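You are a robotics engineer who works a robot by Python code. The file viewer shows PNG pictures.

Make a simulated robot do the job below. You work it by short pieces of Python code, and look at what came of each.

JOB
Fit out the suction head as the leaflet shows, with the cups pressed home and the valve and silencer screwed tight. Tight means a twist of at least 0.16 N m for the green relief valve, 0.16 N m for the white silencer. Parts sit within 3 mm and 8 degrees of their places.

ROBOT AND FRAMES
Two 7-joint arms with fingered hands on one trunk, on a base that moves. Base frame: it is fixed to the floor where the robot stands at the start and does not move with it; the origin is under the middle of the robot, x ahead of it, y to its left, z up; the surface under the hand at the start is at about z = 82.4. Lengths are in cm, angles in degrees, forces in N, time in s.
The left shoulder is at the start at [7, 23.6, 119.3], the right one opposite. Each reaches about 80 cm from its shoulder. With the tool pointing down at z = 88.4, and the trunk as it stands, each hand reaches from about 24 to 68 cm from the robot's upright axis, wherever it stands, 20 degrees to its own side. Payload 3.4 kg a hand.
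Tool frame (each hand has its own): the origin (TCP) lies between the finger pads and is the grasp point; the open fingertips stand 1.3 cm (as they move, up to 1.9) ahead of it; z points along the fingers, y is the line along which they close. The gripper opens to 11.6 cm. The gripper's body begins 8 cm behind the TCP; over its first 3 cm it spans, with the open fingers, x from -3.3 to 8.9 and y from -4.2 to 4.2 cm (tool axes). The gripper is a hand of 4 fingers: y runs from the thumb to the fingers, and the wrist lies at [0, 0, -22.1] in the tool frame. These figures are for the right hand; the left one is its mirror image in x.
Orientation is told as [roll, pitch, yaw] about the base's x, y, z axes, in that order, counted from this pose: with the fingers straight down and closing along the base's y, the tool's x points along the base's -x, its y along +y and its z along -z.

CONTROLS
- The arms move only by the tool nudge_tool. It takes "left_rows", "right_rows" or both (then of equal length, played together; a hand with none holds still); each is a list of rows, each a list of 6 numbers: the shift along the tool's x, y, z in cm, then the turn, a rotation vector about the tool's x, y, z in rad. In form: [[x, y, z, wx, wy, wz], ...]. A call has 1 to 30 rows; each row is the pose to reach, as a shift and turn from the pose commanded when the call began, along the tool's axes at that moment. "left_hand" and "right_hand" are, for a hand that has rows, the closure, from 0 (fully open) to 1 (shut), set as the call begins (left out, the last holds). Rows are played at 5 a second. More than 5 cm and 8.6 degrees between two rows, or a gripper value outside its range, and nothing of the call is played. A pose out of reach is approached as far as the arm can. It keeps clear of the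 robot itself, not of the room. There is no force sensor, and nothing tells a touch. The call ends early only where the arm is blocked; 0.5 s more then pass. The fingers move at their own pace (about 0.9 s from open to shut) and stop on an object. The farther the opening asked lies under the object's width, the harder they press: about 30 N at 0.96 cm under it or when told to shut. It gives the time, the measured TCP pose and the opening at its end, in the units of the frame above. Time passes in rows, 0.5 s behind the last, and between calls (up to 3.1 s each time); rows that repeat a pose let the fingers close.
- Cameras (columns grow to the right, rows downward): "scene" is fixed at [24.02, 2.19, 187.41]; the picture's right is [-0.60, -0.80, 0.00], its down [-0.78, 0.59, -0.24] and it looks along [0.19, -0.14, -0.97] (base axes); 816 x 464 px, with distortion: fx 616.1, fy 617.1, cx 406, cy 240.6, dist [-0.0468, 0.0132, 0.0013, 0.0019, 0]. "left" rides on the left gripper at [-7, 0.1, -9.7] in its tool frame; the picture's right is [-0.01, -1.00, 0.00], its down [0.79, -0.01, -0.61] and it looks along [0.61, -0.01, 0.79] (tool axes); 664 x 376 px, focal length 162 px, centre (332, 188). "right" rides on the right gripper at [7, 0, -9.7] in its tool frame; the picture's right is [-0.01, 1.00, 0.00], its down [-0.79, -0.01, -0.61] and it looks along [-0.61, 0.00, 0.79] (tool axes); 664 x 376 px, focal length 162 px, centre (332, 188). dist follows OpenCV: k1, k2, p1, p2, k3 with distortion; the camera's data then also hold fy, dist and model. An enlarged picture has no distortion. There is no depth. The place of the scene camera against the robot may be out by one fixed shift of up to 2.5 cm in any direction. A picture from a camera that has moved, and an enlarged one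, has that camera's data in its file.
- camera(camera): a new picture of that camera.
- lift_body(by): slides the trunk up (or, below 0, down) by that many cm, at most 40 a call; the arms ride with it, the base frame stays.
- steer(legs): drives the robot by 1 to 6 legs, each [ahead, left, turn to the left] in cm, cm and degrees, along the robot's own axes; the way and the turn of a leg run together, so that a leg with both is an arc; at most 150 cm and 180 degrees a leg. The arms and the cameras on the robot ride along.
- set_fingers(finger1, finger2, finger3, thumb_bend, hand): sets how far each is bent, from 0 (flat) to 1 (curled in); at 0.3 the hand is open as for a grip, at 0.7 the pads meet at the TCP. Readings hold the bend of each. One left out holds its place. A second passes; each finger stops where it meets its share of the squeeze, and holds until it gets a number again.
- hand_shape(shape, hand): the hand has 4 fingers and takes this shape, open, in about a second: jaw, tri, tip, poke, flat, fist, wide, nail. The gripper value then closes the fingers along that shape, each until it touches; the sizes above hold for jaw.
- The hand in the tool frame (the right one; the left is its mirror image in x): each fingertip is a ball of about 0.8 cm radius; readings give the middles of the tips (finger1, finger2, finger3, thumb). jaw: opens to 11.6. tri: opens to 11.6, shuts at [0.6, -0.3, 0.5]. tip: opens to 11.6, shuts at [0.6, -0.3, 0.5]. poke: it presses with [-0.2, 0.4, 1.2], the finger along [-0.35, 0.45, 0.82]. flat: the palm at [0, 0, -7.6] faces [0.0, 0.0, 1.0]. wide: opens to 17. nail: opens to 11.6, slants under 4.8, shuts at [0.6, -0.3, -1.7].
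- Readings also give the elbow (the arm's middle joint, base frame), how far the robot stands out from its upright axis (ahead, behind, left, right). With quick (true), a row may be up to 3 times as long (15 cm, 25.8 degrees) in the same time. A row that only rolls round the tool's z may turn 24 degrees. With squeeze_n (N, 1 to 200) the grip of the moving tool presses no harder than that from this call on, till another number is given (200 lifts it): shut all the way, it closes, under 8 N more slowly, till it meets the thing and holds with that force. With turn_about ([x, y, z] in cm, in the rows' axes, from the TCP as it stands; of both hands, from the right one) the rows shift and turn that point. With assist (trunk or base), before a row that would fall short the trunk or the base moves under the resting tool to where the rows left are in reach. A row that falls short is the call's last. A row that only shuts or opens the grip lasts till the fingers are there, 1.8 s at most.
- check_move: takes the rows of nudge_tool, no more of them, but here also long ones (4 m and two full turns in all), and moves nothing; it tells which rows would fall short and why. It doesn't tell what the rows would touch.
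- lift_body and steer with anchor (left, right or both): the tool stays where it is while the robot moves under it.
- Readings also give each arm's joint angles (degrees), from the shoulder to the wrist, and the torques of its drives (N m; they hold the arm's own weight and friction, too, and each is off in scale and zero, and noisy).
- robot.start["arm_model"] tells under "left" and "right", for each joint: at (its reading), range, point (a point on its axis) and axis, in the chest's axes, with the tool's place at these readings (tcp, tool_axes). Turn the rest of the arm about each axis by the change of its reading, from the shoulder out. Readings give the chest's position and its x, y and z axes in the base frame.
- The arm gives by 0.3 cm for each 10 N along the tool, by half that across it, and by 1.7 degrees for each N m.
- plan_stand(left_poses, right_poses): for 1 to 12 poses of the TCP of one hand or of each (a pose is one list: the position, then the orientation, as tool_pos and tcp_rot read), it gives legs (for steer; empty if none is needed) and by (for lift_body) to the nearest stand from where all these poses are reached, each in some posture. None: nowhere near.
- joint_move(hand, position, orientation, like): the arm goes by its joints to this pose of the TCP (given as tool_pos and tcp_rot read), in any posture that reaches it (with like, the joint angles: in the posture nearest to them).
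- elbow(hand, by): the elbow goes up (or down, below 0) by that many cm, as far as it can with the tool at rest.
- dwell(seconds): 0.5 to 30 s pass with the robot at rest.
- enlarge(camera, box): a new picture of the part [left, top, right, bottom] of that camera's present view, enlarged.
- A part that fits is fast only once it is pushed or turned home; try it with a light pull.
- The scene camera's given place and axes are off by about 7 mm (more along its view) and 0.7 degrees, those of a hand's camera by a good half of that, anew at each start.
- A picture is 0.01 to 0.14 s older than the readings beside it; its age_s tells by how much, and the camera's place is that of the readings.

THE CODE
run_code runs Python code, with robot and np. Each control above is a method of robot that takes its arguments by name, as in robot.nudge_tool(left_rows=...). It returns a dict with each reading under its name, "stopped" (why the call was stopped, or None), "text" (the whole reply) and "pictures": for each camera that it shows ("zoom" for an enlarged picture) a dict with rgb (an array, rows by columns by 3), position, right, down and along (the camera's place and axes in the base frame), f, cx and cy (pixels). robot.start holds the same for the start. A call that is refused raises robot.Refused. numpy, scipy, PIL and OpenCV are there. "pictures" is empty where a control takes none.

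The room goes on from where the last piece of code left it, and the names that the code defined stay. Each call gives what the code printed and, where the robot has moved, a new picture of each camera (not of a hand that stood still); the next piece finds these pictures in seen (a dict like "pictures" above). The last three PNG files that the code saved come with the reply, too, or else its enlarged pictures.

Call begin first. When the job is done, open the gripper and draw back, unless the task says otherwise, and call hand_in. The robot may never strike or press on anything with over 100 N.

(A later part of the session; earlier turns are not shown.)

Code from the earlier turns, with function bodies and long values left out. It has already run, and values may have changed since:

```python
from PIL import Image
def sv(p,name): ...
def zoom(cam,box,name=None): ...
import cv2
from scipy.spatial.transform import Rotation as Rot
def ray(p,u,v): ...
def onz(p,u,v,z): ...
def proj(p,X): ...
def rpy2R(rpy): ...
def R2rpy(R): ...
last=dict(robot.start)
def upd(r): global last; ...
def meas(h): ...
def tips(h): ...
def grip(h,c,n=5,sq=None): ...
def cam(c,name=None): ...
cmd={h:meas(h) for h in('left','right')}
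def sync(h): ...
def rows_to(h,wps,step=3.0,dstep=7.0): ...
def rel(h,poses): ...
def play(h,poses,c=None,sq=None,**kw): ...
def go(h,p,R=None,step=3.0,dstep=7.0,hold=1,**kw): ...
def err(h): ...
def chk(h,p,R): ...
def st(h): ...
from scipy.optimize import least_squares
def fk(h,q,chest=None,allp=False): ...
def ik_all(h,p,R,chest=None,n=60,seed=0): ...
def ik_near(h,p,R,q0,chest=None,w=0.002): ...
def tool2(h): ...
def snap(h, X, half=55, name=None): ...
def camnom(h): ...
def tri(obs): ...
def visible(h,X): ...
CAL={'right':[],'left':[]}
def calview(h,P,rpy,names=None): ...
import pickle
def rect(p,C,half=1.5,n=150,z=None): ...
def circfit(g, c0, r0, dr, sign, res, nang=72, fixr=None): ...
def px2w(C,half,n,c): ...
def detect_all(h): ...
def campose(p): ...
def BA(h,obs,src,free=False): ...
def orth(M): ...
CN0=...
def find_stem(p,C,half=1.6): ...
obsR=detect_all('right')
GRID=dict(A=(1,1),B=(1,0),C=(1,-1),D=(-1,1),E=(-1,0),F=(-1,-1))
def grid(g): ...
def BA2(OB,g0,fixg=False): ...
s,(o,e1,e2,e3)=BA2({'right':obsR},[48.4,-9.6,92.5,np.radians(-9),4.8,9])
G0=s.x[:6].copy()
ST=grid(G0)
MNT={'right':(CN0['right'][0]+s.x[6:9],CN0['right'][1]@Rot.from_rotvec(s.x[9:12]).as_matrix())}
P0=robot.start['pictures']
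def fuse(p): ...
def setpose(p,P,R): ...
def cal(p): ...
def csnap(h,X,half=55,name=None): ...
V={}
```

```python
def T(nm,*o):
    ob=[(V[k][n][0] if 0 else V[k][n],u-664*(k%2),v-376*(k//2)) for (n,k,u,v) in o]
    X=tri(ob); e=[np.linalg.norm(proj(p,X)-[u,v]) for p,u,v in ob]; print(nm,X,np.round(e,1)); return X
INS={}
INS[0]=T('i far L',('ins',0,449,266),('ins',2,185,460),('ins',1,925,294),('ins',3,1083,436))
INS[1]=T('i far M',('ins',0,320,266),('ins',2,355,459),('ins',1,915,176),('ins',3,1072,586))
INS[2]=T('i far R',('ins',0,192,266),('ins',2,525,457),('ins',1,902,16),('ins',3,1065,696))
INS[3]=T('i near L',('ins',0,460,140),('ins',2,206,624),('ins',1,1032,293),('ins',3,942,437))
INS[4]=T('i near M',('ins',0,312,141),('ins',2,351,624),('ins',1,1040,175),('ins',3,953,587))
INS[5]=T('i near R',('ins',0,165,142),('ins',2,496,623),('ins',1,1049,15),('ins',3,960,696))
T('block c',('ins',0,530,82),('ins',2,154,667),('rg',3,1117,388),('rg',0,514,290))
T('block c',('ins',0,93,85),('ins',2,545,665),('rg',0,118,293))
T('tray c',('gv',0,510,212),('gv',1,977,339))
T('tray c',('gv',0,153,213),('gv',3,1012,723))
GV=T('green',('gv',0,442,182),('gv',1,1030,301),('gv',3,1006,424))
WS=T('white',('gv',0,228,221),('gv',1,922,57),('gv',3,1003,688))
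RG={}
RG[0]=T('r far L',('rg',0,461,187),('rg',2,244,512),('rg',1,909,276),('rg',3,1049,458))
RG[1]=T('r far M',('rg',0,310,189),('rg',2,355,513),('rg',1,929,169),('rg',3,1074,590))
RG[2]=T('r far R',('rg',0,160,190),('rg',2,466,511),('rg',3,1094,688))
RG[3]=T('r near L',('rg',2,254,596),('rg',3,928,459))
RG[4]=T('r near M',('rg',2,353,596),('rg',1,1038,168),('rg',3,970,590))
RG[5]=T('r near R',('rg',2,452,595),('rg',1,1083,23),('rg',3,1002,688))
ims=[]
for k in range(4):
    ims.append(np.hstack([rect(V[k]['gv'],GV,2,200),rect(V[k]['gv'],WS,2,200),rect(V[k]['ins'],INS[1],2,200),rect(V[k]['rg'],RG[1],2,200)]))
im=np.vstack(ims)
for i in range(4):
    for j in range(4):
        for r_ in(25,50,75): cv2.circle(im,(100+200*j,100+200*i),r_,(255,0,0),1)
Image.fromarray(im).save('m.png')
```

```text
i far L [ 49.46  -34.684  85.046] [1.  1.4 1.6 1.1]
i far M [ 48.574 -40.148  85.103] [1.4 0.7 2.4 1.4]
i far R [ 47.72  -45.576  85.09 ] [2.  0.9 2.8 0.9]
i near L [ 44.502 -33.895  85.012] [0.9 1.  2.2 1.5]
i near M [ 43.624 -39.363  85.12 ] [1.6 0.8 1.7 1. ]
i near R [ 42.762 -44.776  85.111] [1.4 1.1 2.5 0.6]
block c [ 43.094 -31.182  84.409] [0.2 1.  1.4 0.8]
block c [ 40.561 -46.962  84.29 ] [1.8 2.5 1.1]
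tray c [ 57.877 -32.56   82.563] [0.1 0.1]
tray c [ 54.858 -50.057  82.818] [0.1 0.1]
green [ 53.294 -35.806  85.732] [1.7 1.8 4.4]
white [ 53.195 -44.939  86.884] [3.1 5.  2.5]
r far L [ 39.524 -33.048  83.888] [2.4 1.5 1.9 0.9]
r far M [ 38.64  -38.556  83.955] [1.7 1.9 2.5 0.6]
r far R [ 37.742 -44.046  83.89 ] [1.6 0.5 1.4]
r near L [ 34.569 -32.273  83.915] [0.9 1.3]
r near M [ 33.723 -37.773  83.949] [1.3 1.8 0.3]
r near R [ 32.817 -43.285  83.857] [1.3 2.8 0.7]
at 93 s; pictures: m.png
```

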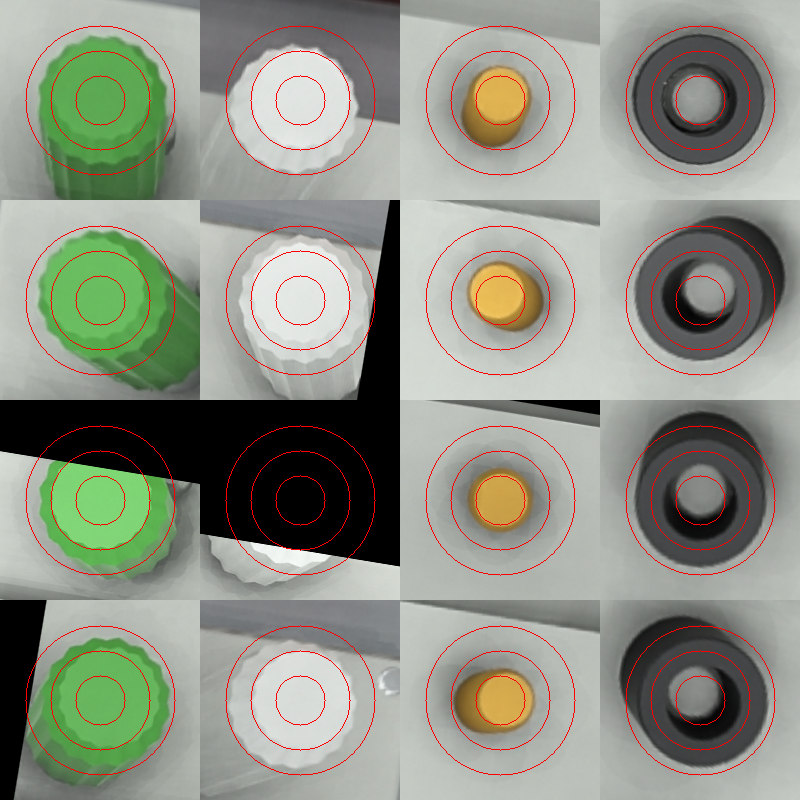

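```python
go('right',[46,-40,102],[0,0,171])
go('left',[45,10,108],[0,0,0]); st('left')
for P,rpy in [([48,-3,101],[0,0,0]),([46,-7,99],[0,0,-20]),([47,-5,102],[0,0,45]),([48,-4,99],[0,0,81]),([46,-6,101],[0,0,125]),([46,-6,99],[0,0,160]),([47,-4,100],[-20,0,0]),([47,-4,100],[0,-20,81]),([46,-8,99],[0,0,-60]),([46,-8,101],[0,0,-99]),([46,-8,99],[0,15,0]),([47,-2,104],[0,0,20])]:
    t=chk('left',P,rpy)
    if not t.startswith('every'): print(P,rpy,t[:150]); continue
    calview('left',P,rpy)
obsL=detect_all('left'); print(len(obsL))
```

```text
left 97.8 [44.8, 10.12, 108.31] [0.1, 0.1, 0.0] w 11.58 err [-0.2   0.12  0.31] [ 0.1  0.1 -0. ] J [105.8, 34.6, -89.8, 100.6, -75.5, 96.5, -23.0]
left 100.4 [48.02, -2.84, 101.32] [0.0, 0.1, -0.1] w 11.58 err [0.02 0.16 0.32] [ 0.   0.1 -0.1] J [98.1, 8.2, -93.6, 77.8, -81.7, 89.2, -20.7]
left 101.9 [45.91, -6.79, 99.3] [0.1, 0.0, -19.9] w 11.58 err [-0.09  0.21  0.3 ] [ 0.094 -0.034  0.1  ] J [95.8, 1.8, -94.1, 75.8, -83.6, 87.6, -36.2]
left 104.8 [47.14, -4.79, 102.25] [0.2, -0.1, 44.9] w 11.58 err [0.14 0.21 0.25] [ 0.212  0.071 -0.1  ] J [100.3, 5.0, -94.9, 76.5, -79.2, 88.6, 25.8]
left 106.9 [47.85, -3.72, 99.14] [-0.1, -0.1, 81.2] w 11.58 err [-0.15  0.28  0.14] [ 0.083 -0.114  0.2  ] J [98.6, 6.0, -98.3, 76.5, -80.1, 84.8, 60.6]
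left 109.2 [45.96, -5.89, 101.18] [-0.2, 0.0, 125.1] w 11.58 err [-0.04  0.11  0.18] [ 0.115 -0.164  0.1  ] J [103.6, 3.3, -100.6, 77.9, -74.8, 83.6, 107.6]
left 111.1 [45.97, -5.86, 99.14] [0.0, 0.0, 159.9] w 11.58 err [-0.03  0.14  0.14] [ 0.  -0.  -0.1] J [103.4, 2.9, -103.9, 78.3, -74.1, 80.0, 142.4]
left 116.6 [46.91, -3.92, 100.32] [-20.1, -0.1, 0.3] w 11.58 err [-0.09  0.08  0.32] [-0.1 -0.1  0.3] J [94.7, 22.4, -93.4, 92.3, -78.8, 69.2, -21.6]
left 120.1 [46.95, -3.9, 100.23] [0.0, -20.2, 81.1] w 11.58 err [-0.05  0.1   0.23] [ 0.198 -0.031  0.1  ] J [104.2, -9.8, -106.8, 64.9, -78.4, 96.9, 62.0]
left 125.3 [45.97, -7.88, 99.13] [0.2, -0.1, -59.8] w 11.58 err [-0.03  0.12  0.13] [ 0.014 -0.223  0.2  ] J [96.9, -0.2, -96.0, 73.9, -82.1, 85.9, -76.3]
left 127.3 [45.97, -7.82, 101.1] [0.1, 0.0, -98.9] w 11.58 err [-0.03  0.18  0.1 ] [-0.016 -0.099  0.1  ] J [97.5, -0.2, -93.1, 73.4, -82.2, 88.9, -115.4]
left 131.2 [45.89, -8.0, 99.13] [0.0, 14.9, 0.2] w 11.58 err [-0.11  0.    0.13] [ 0.  -0.1  0.2] J [94.2, -7.5, -96.6, 53.1, -69.6, 94.1, -29.6]
left 132.9 [46.92, -1.9, 104.23] [0.1, 0.0, 20.1] w 11.58 err [-0.08  0.1   0.23] [0.094 0.034 0.1  ] J [106.7, 10.4, -99.2, 82.0, -73.1, 86.4, -0.1]
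57
at 133 s; pictures: scene, right, left, m.png
```

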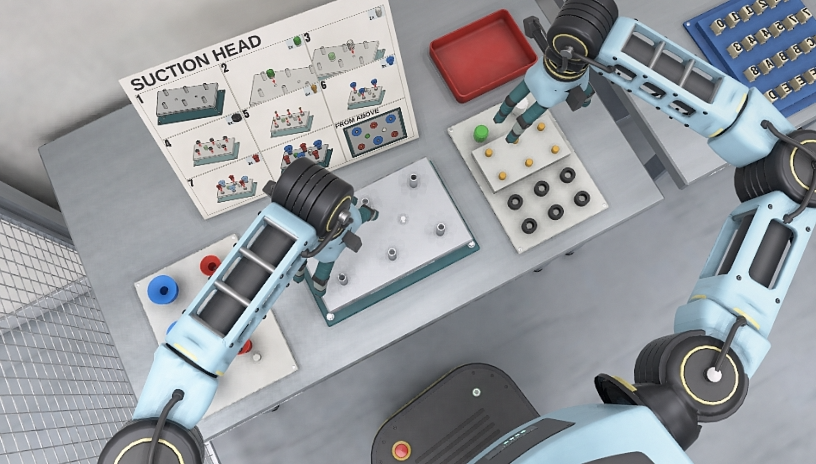

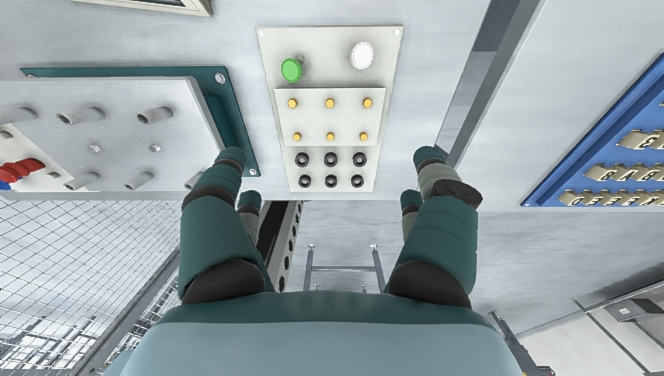

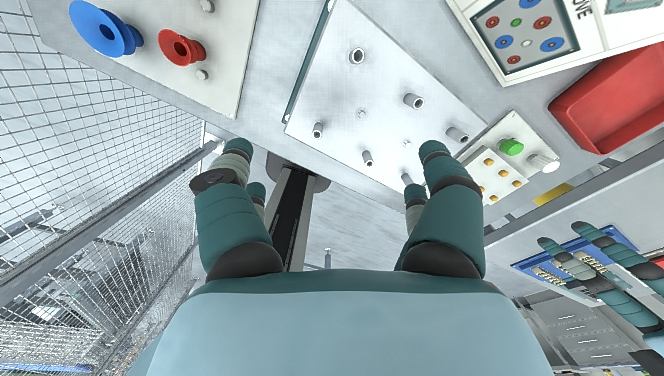

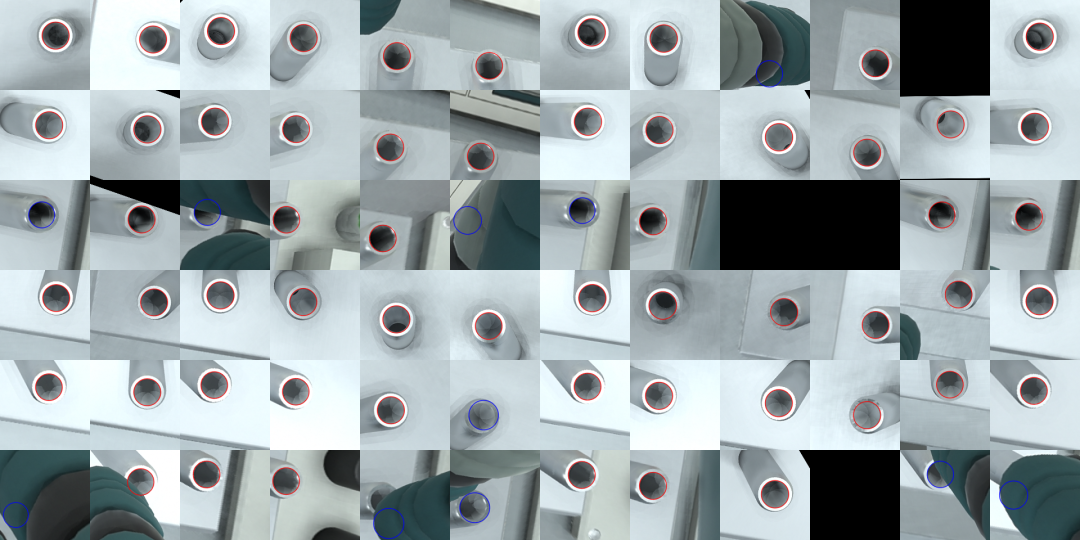

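```python
s,(o,e1,e2,e3)=BA2({'right':obsR,'left':obsL},G0)
print(s.x[:6],np.degrees(s.x[3]),'R',s.x[6:9],np.degrees(s.x[9:12]),'L',s.x[12:15],np.degrees(s.x[15:18]),'rms',o.std(),np.abs(o).max())
nR=len(CAL['right'])
for nm,e in(('tool',e1),('cam',e2),('cmd',e3)): print(nm,'R',e[:nR].mean(0),'L',e[nR:].mean(0),e[nR:].std(0))
G0=s.x[:6].copy(); ST=grid(G0)
for a_,h in enumerate(['right','left']):
    m=s.x[6+6*a_:][:6]; MNT[h]=(CN0[h][0]+m[:3],CN0[h][1]@Rot.from_rotvec(m[3:]).as_matrix())
k=18
for h in('right','left'):
    for rec in CAL[h]:
        d=s.x[k:k+6];k+=6; rec['T']=(rec['tool'][0]+d[:3],Rot.from_rotvec(d[3:]).as_matrix()@rec['tool'][1])
pickle.dump((G0,MNT,CN0),open('mnt.pkl','wb'))
ex=np.array([np.cos(G0[3]),np.sin(G0[3]),0]); ey=np.array([-np.sin(G0[3]),np.cos(G0[3]),0]); ez=np.array([0,0,1.])
PC=G0[:3].copy()
def pnp(h,names='ABCDEF',G=None,verbose=False):
    # true tool pose from stem rims, with the readings as a prior
    pics={n:snap(h,ST[n],55) for n in names if visible(h,ST[n])}
    P,R=fuse(list(pics.values())[0]); ob=[]
    for n,p in pics.items():
        q=setpose(p,P,R); X,r,fr,vis=find_stem(q,ST[n],1.2)
        if fr>0.7 and 0.46<r<0.52 and np.linalg.norm(X-ST[n])<0.6:
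            u,v=proj(q,X); ob.append((n,(u-q['cx'])/q['f'],(v-q['cy'])/q['f']))
    def f(x):
        tR=Rot.from_rotvec(x[3:]).as_matrix()@R; pc=P+x[:3]+tR@MNT[h][0]; Rc=tR@MNT[h][1]; out=[]
        for n,a,b in ob:
            d=Rc.T@(ST[n]-pc); out+=[(d[0]-a*d[2])/0.008,(d[1]-b*d[2])/0.008]
        return np.r_[out,x[:3]/0.08,np.degrees(x[3:])/0.1]
    s=least_squares(f,np.zeros(6),loss='soft_l1',f_scale=2)
    if verbose: print('pnp',h,[o[0] for o in ob],s.x[:3],np.degrees(s.x[3:]),'res',np.abs(s.fun[:-6]).max()*.008 if ob else None)
    return P+s.x[:3],Rot.from_rotvec(s.x[3:]).as_matrix()@R
SV=[]
S1=PC+4.5*ey; S2=PC-4.5*ey; S1[2]=S2[2]=90
for P,rpy in[([47,-2,104],[0,0,20]),([47,2,98],[0,0,81]),([48,6,97],[0,-30,81])]:
    go('left',P,rpy,hold=4); Tl=pnp('left',verbose=True)
    SV.append([setpose(snap('left',S,55),*Tl) for S in(S1,S2)])
Image.fromarray(np.vstack([np.hstack([q['rgb'] for q in v]) for v in SV])).save('m.png')
```

```text
[48.382 -9.727 92.43  -0.157  4.789  8.978] -9.01852237833106 R [-0.065  0.179  0.058] [ 0.406 -0.049 -0.222] L [ 0.269  0.309 -0.328] [-0.403  0.185 -0.155] rms 0.002820033716856855 0.014437936574443182
tool R [-0.008  0.04   0.041 -0.044 -0.001 -0.01 ] L [ 0.011  0.041 -0.01   0.035 -0.059 -0.051] [0.058 0.072 0.057 0.067 0.082 0.064]
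cam R [-0.007 -0.107 -0.061  0.028  0.003  0.01 ] L [ 0.007 -0.014  0.015 -0.032  0.033  0.057] [0.072 0.073 0.063 0.064 0.078 0.083]
cmd R [ 0.042  0.073  0.009 -0.101  0.097 -0.003] L [-0.034  0.182  0.196  0.093 -0.114  0.041] [0.034 0.05  0.035 0.132 0.119 0.103]
pnp left ['A', 'B', 'C', 'D', 'E'] [0.036 0.027 0.011] [ 0.014 -0.012 -0.076] res 0.002348617855163937
pnp left ['A', 'B', 'C', 'D', 'E', 'F'] [ 0.073 -0.093  0.071] [-0.023 -0.039  0.014] res 0.0024125971643833566
pnp left ['A', 'D'] [0.085 0.03  0.057] [-0.004  0.002  0.07 ] res 0.002147227016405573
at 139 s; pictures: scene, left, m.png
```

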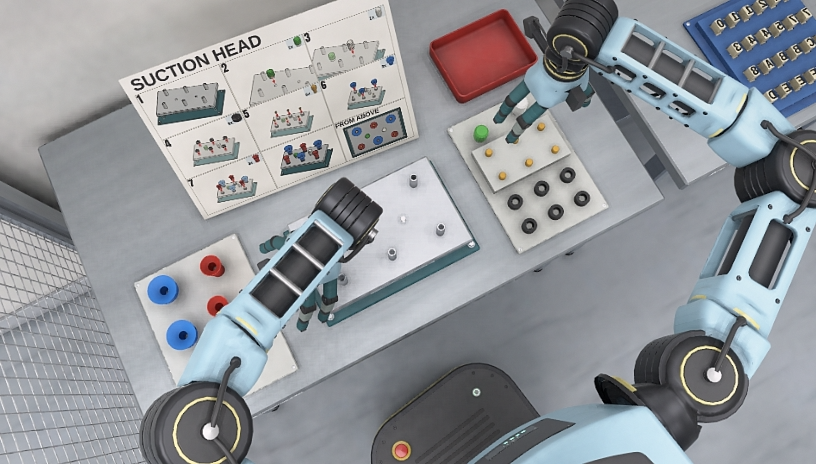

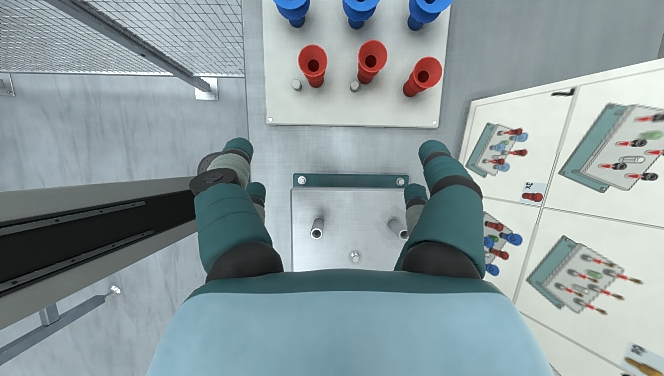

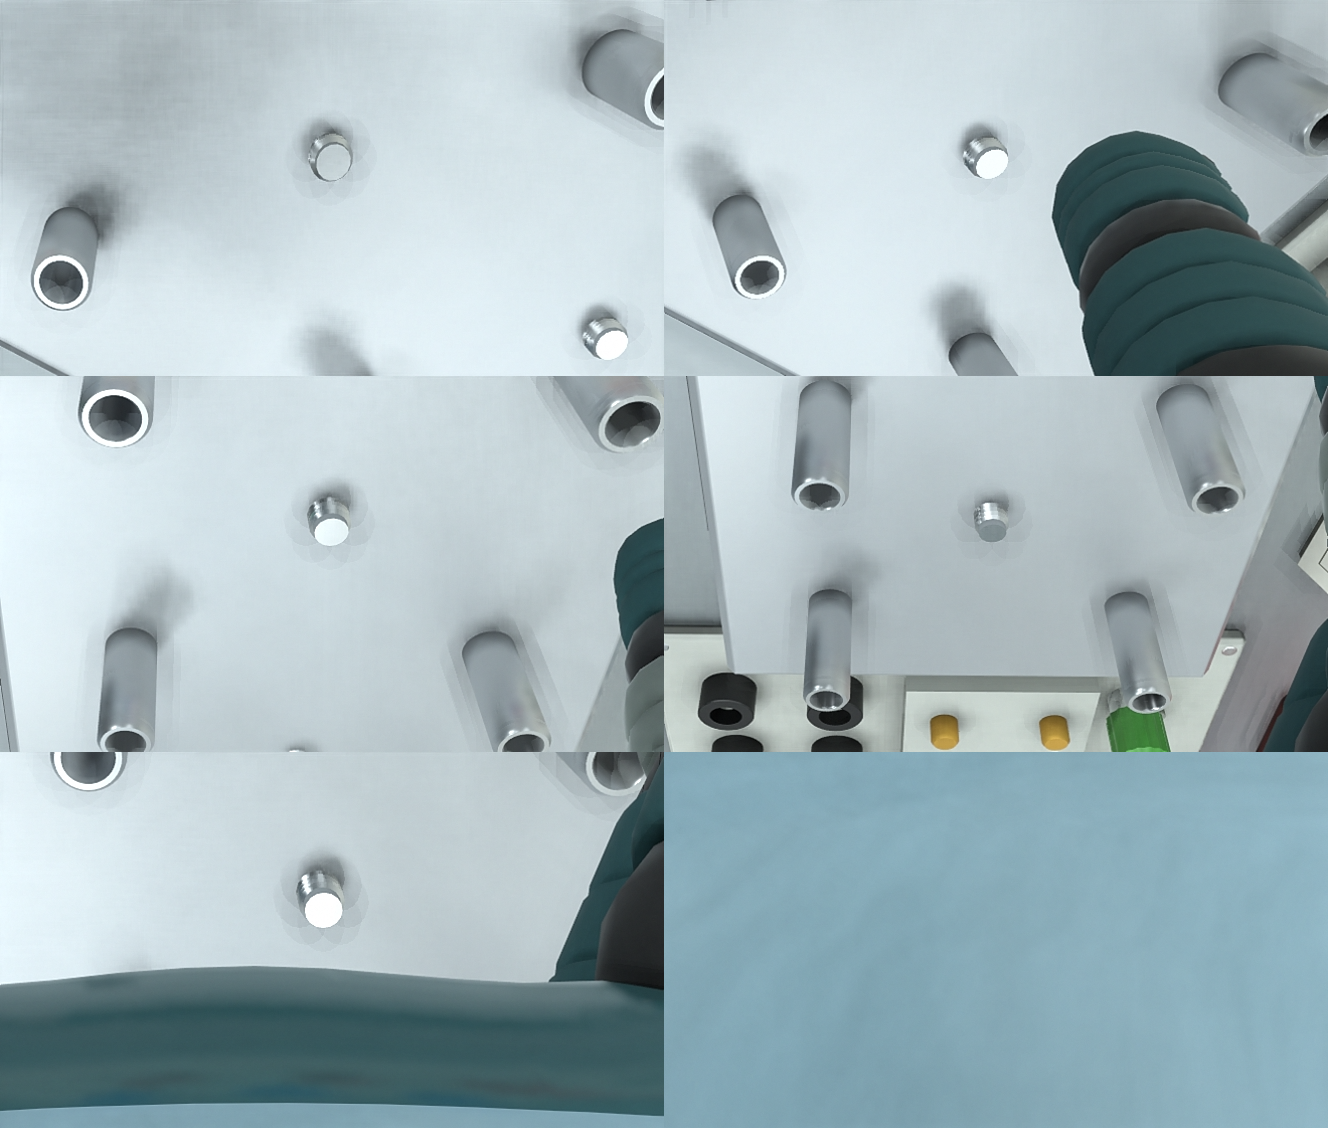

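```python
X1=tri([(SV[0][0],332,162),(SV[1][0],331,155),(SV[2][0],323,157)]);X2=tri([(SV[0][1],327,163),(SV[1][1],327,154)])
print(X1,X2,S1,S2)
def circ3(im,p,C,r,col=(255,0,0),ax=None,sc=1):
    a=np.linspace(0,2*np.pi,48); ax=np.array([0,0,1.]) if ax is None else np.array(ax,float)/np.linalg.norm(ax)
    u=np.cross(ax,[1,0,0.01]); u/=np.linalg.norm(u); v=np.cross(ax,u)
    pts=np.array([proj(p,np.array(C)+r*(np.cos(t)*u+np.sin(t)*v)) for t in a])
    cv2.polylines(im,[(((pts+0.5)*sc-0.5)*16).astype('i4')],False,col,1,cv2.LINE_AA,4)
def up(p,sc=2): return cv2.resize(p['rgb'],None,fx=sc,fy=sc,interpolation=cv2.INTER_CUBIC)
p=SV[1][1]; im=up(p)
for n in'BCEF':
    circ3(im,p,ST[n],0.65,sc=2); circ3(im,p,ST[n]-[0,0,3.0],0.65,sc=2);circ3(im,p,ST[n]-[0,0,3.4],0.65,(0,0,255),sc=2)
circ3(im,p,[*S2[:2],X1[2]],0.4,sc=2);circ3(im,p,[*S2[:2],89.43],0.5,sc=2)
Image.fromarray(im).save('m.png')
```

```text
[49.085 -5.263 89.85 ] [ 47.651 -14.235  89.665] [49.088 -5.283 90.   ] [ 47.677 -14.171  90.   ]
at 139 s; pictures: m.png
```

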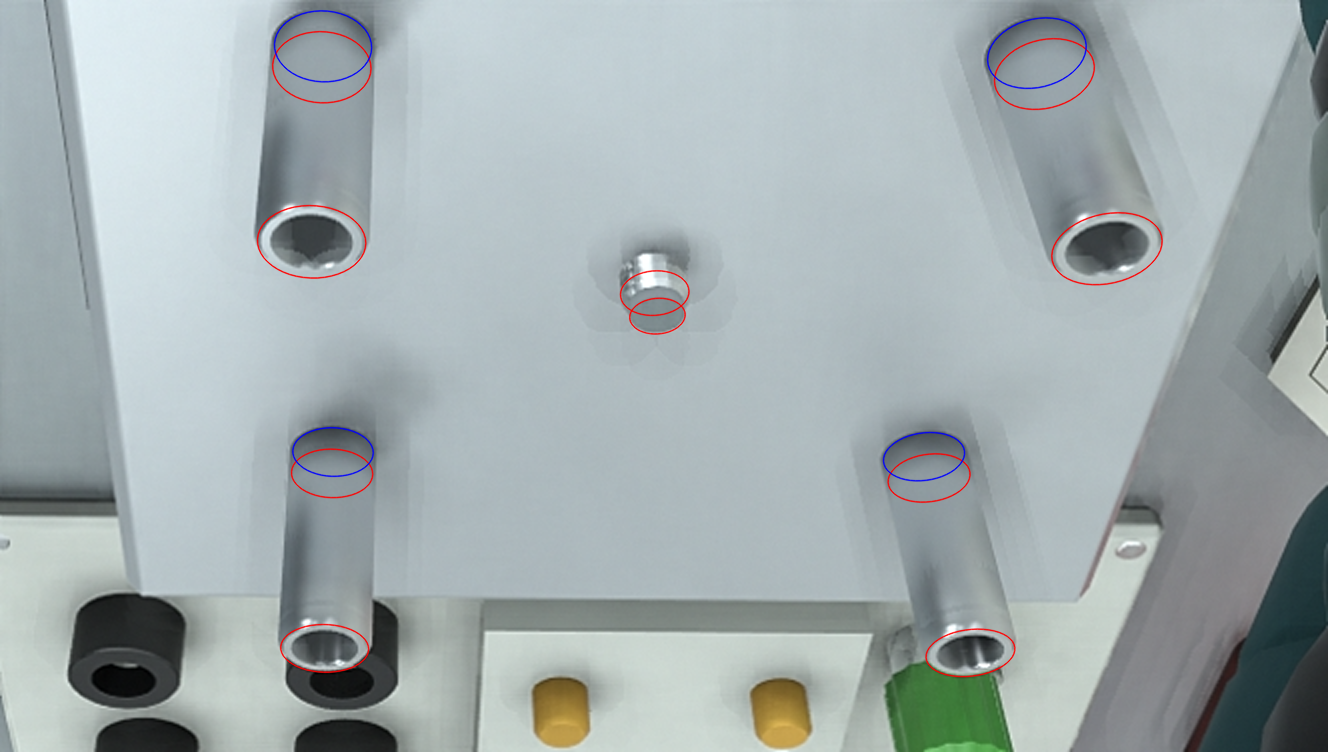

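```python
ZP=89.03; S1[2]=S2[2]=89.8
go('left',[49,10,100],[0,0,81]);
print(chk('left',[51.5,10,96],[0,30,81])[:200])
go('left',[51.5,10,96],[0,30,81],hold=3); st('left')
ims=[]
go('right',[46,-25,102],[0,0,81],c=0.75)
for n in 'CFBEAD':
    R=rpy2R([0,0,81]) if n in'CFBE' else rpy2R([0,0,261])
    if n=='A': go('right',[48,-12,100],R)
    P=ST[n]+[0,0,4.5]; off=R@MNT['right'][0]; P[:2]-=off[:2]
    if n in 'CFBE' or True:
        go('right',P,R,hold=3); st('right')
        p=csnap('right',ST[n],55); ims.append(rect(p,ST[n],1.2,300))
Image.fromarray(np.vstack([np.hstack(ims[:3]),np.hstack(ims[3:])])).save('m.png')
go('right',[49,-8,96],[0,0,171],hold=3)
a=csnap('left',[49,-8,98],100,'a.png')
go('right',[49,-8,96],[0,0,81],hold=3)
b=csnap('left',[49,-8,98],100,'b.png')
```

```text
every row is in reach
left fingertips at the last pose, as now bent (base frame): [[45.1, 12.6, 94.7], [44.6, 9.3, 96.6], [57.6, 7.3, 96.7], [58.1, 10.5, 94.8]]
left 142.8 [51.4, 10.27, 96.09] [0.0, 29.9, 81.1] w 11.58 err [-0.1   0.27  0.09] [ 0.099 -0.016  0.1  ] J [92.0, 42.1, -100.9, 86.3, -61.1, 64.9, 26.8]
right 148.2 [53.11, -12.35, 96.83] [0.2, 0.1, 81.1] w 2.84 err [ 0.144  0.173 -0.1  ] [-0.068  0.213  0.1  ] J [85.4, 29.9, -85.9, 82.7, -94.1, 91.2, 61.6]
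right 149.7 [43.37, -11.04, 96.76] [0.1, 0.0, 81.1] w 2.84 err [-0.137 -0.018 -0.17 ] [0.016 0.099 0.1  ] J [84.0, 38.9, -85.6, 109.0, -94.3, 92.0, 78.8]
right 151.4 [54.48, -3.75, 96.83] [0.3, 0.1, 81.1] w 2.84 err [ 0.106 -0.094 -0.1  ] [-0.052  0.312  0.1  ] J [85.8, 12.7, -85.7, 67.7, -95.0, 91.5, 63.8]
right 152.9 [44.92, -2.21, 96.9] [0.1, 0.1, 81.1] w 2.84 err [ 0.006 -0.055 -0.03 ] [-0.083  0.114  0.1  ] J [87.1, 21.0, -88.0, 95.2, -92.7, 91.1, 83.2]
right 160.7 [53.06, -8.34, 96.87] [-0.2, -0.3, -99.2] w 2.84 err [-0.198  0.092 -0.06 ] [-0.265  0.245 -0.201] J [86.6, 23.0, -87.6, 78.5, -93.3, 90.7, -115.4]
right 162.2 [43.77, -6.93, 97.01] [-0.1, -0.3, -99.3] w 2.84 err [-0.028  0.001  0.08 ] [-0.28   0.146 -0.3  ] J [85.7, 30.7, -87.5, 103.9, -93.5, 91.3, -97.7]
at 169 s; pictures: scene, right, left, m.png, a.png, b.png
```

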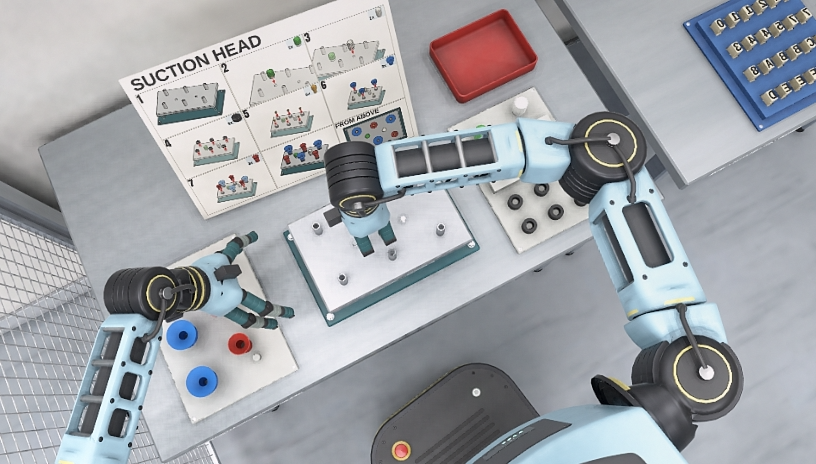

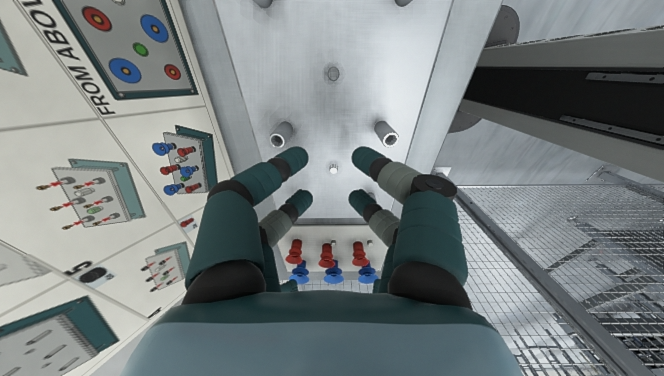

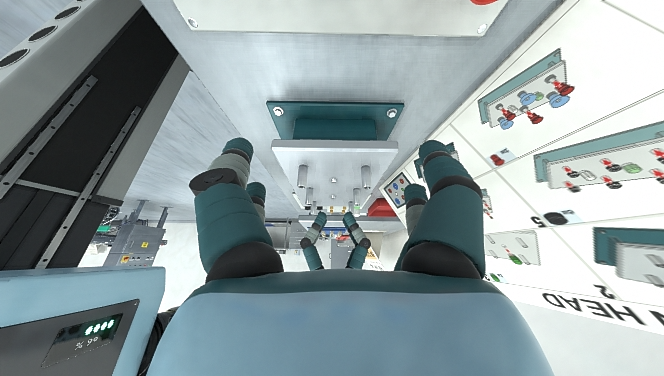

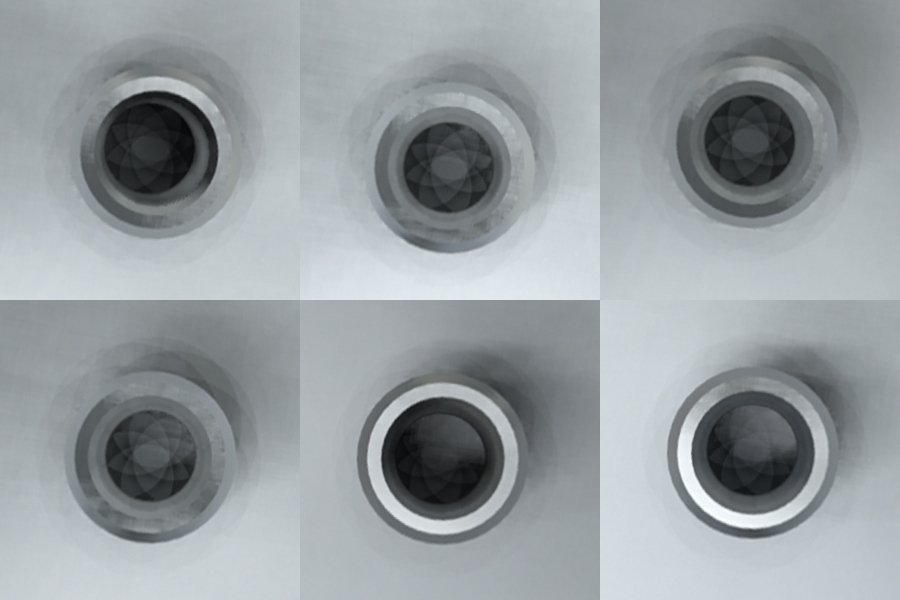

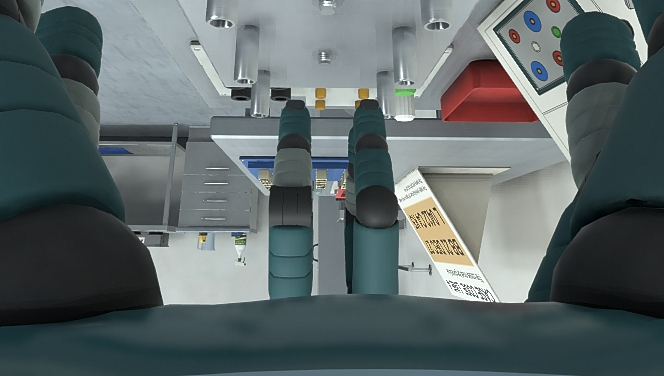

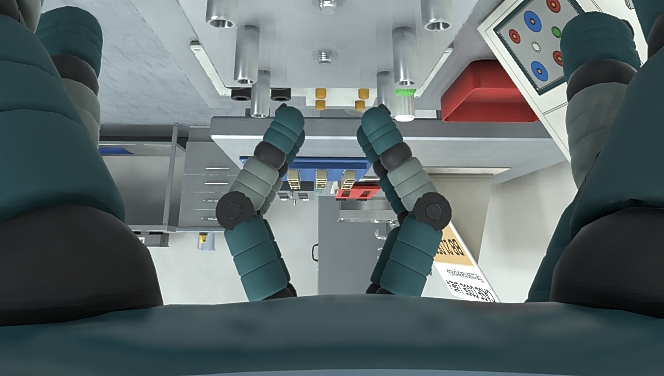

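```python
def side(X,half=55,name=None,h='left'):
    p=csnap(h,X,half)
    if name: Image.fromarray(p['rgb'][::-1,::-1]).save(name)
    return p
grip('right',0.9,4)
b=csnap('left',[49,-8,96],55); im=up(b)
P,R=meas('right')
for t in tips('right'):
    X=P+R@t; circ3(im,b,X,0.8,ax=X-b['position'],sc=2)
Image.fromarray(im[::-1,::-1]).save('b.png')
grip('right',0.78,3)
go('right',[GV[0],GV[1],96],[0,0,81])
go('right',[GV[0],GV[1],89],[0,0,81],hold=3); st('right')
p=csnap('right',GV,70); im=up(p); circ3(im,p,GV,1.3,sc=2); circ3(im,p,GV-[0,0,3.0],1.0,sc=2); Image.fromarray(im).save('a.png')
```

```text
right 176.1 [53.18, -35.82, 88.94] [0.1, 0.0, 81.0] w 2.61 err [-0.114 -0.014 -0.06 ] [ 0.016  0.099 -0.   ] J [77.4, 56.3, -86.8, 78.8, -95.4, 81.5, 31.7]
at 176 s; pictures: scene, right, b.png, a.png
```

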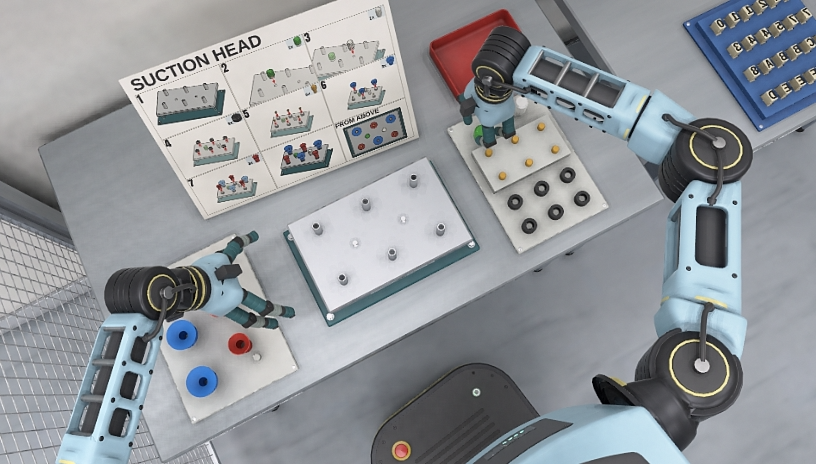

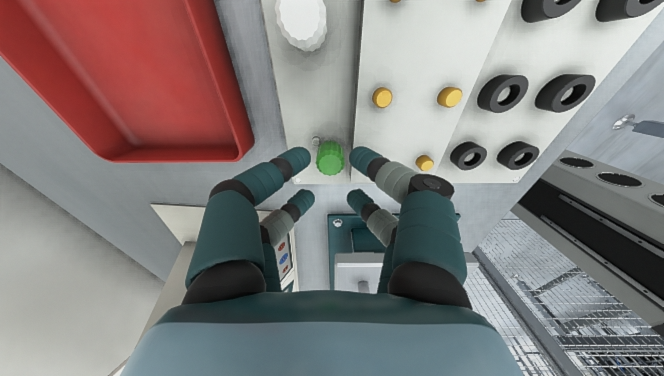

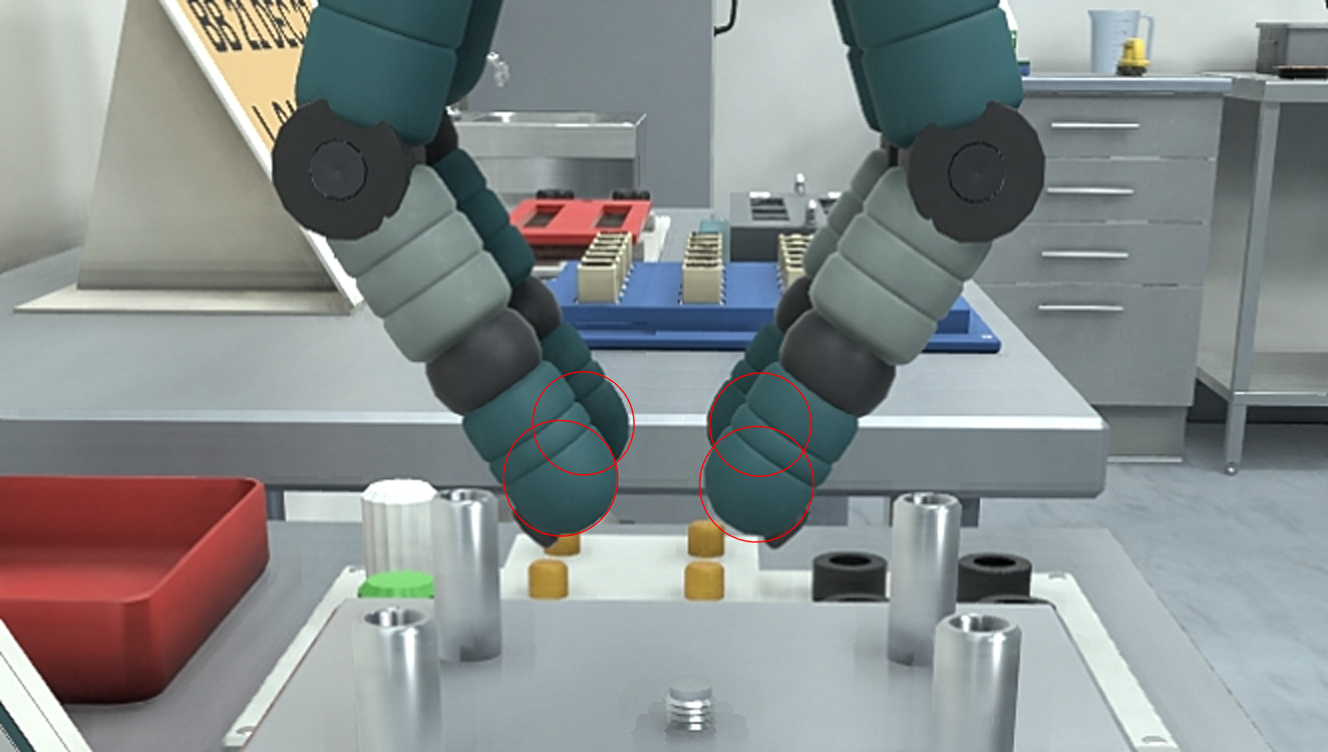

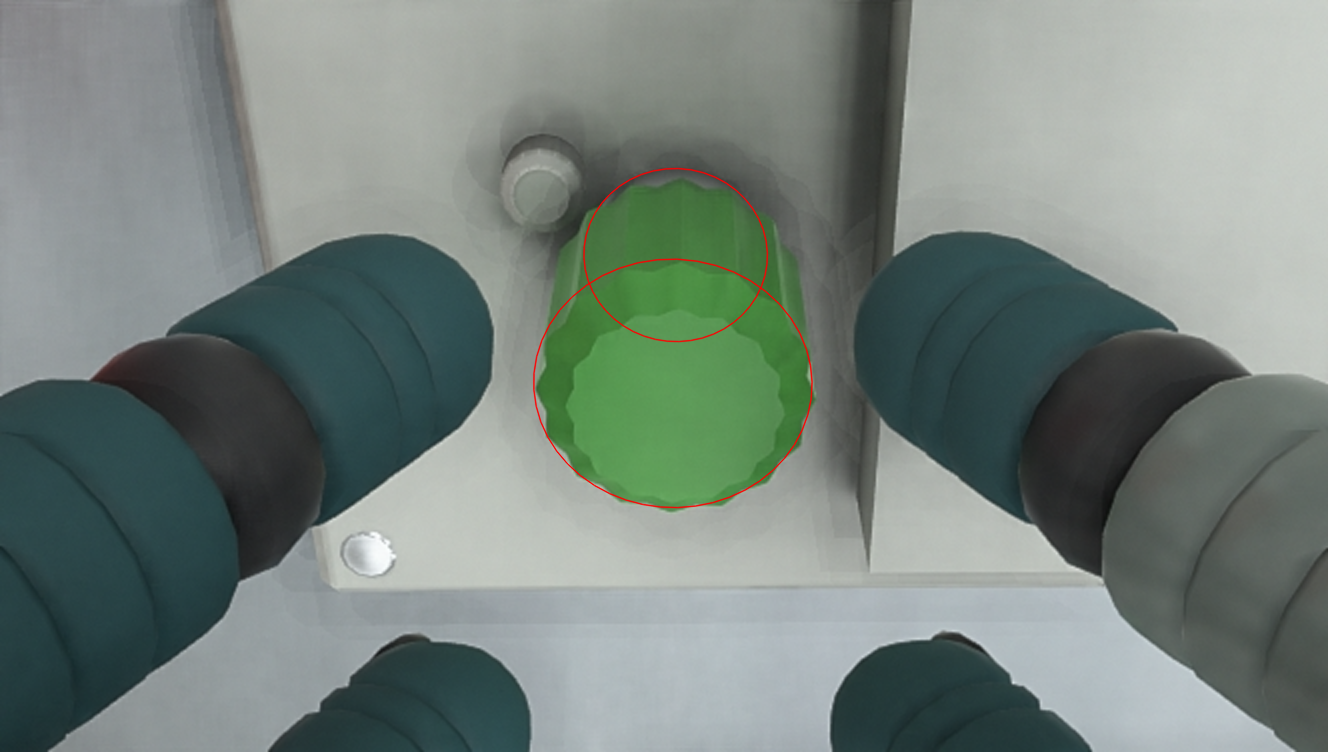

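```python
E1=onz(p,905/2,100/2,84.35);E2=onz(p,872/2,560/2,84.35); print((E1-GV)@ex,(E2-GV)@ex)
GV=onz(p,676/2,385/2,85.73); print(GV)
def opn(w): return float(np.clip(1-w/11.6,0,1))
grip('right',opn(1.5),3)
def gofine(h,P,R=None,tol=0.06,n=2,**kw):
    # reach P by the fused readings
    if R is None: R=cmd[h][1]
    elif np.ndim(R)==1: R=rpy2R(R)
    go(h,P,R,hold=3,**kw)
go('right',[GV[0],GV[1],87.2],hold=2,step=1)
p=csnap('right',GV,55); X=onz(p,*proj(p,GV),85.73); print(p['T'][0],cmd['right'][0])
go('right',[GV[0]+0.03,GV[1]-0.03,85.6],hold=3,step=0.5); st('right')
p=csnap('right',GV,55); im=up(p); circ3(im,p,GV,1.3,sc=2)
P,R=p['T']; circ3(im,p,[P[0],P[1],85.73],1.3,(0,0,255),sc=2); print(P)
Image.fromarray(im).save('a.png'); print(tips('right'))
```

```text
-2.1605734026385988 -2.184058271253154
[ 53.25  -35.842  85.73 ]
[ 53.23  -35.83   87.208] [ 53.25  -35.842  87.2  ]
right 179.7 [53.25, -35.79, 85.64] [0.1, -0.1, 81.0] w 1.49 err [-0.03   0.082  0.04 ] [0.114 0.083 0.   ] J [74.1, 54.6, -87.7, 76.2, -96.4, 77.5, 31.1]
[ 53.222 -35.766  85.66 ]
[[ 1.86  1.58  0.45]
 [-1.92  1.51  0.52]
 [-1.85 -1.48  0.47]
 [ 1.88 -1.51  0.4 ]]
at 180 s; pictures: scene, right, a.png
```

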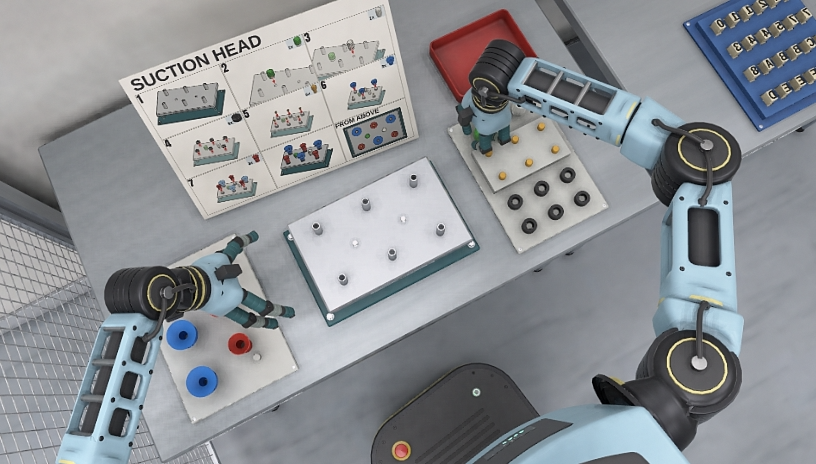

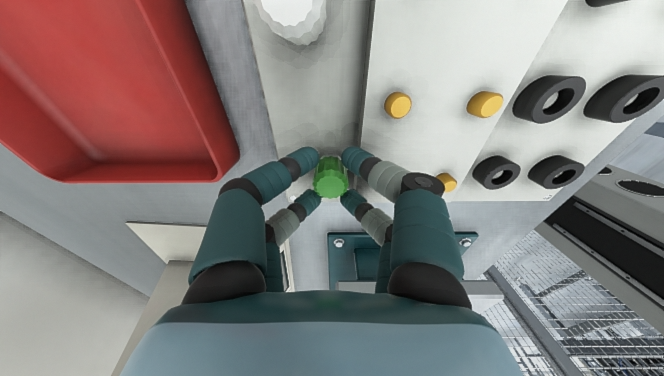

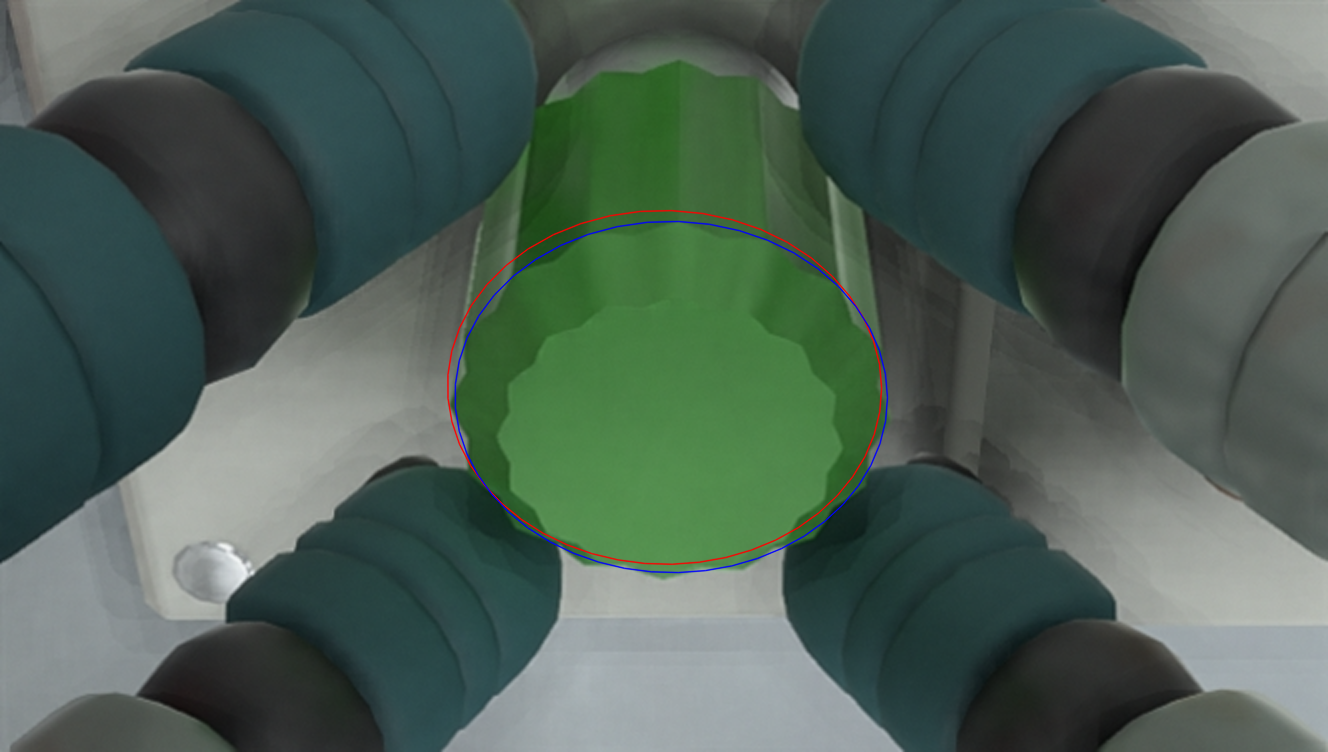

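```python
go('right',cmd['right'][0]-[0,0,0.15],hold=1)
grip('right',1.0,6,sq=12); print(last['right_width'],tips('right'),last['right_bend'])
p0=csnap('right',GV,55)
go('right',cmd['right'][0]+[0,0,1.5],step=0.5,hold=2); st('right'); print(tips('right'))
p1=csnap('right',meas('right')[0],55)
Image.fromarray(np.vstack([p0['rgb'],p1['rgb']])).save('a.png')
```

```text
0.01 [[ 1.87  0.65  0.42]
 [-1.82  0.62  0.55]
 [-1.88 -0.52  0.4 ]
 [ 1.92 -0.32  0.42]] [0.71, 0.71, 0.71, 0.7]
right 183.5 [53.19, -35.69, 87.09] [0.1, -0.1, 80.9] w 0.01 err [-0.09   0.182  0.14 ] [ 0.114  0.083 -0.1  ] J [75.3, 55.3, -87.0, 77.4, -96.1, 79.3, 31.4]
[[ 1.87  0.65  0.42]
 [-1.82  0.62  0.55]
 [-1.88 -0.52  0.4 ]
 [ 1.92 -0.32  0.42]]
at 183 s; pictures: scene, right, a.png
```

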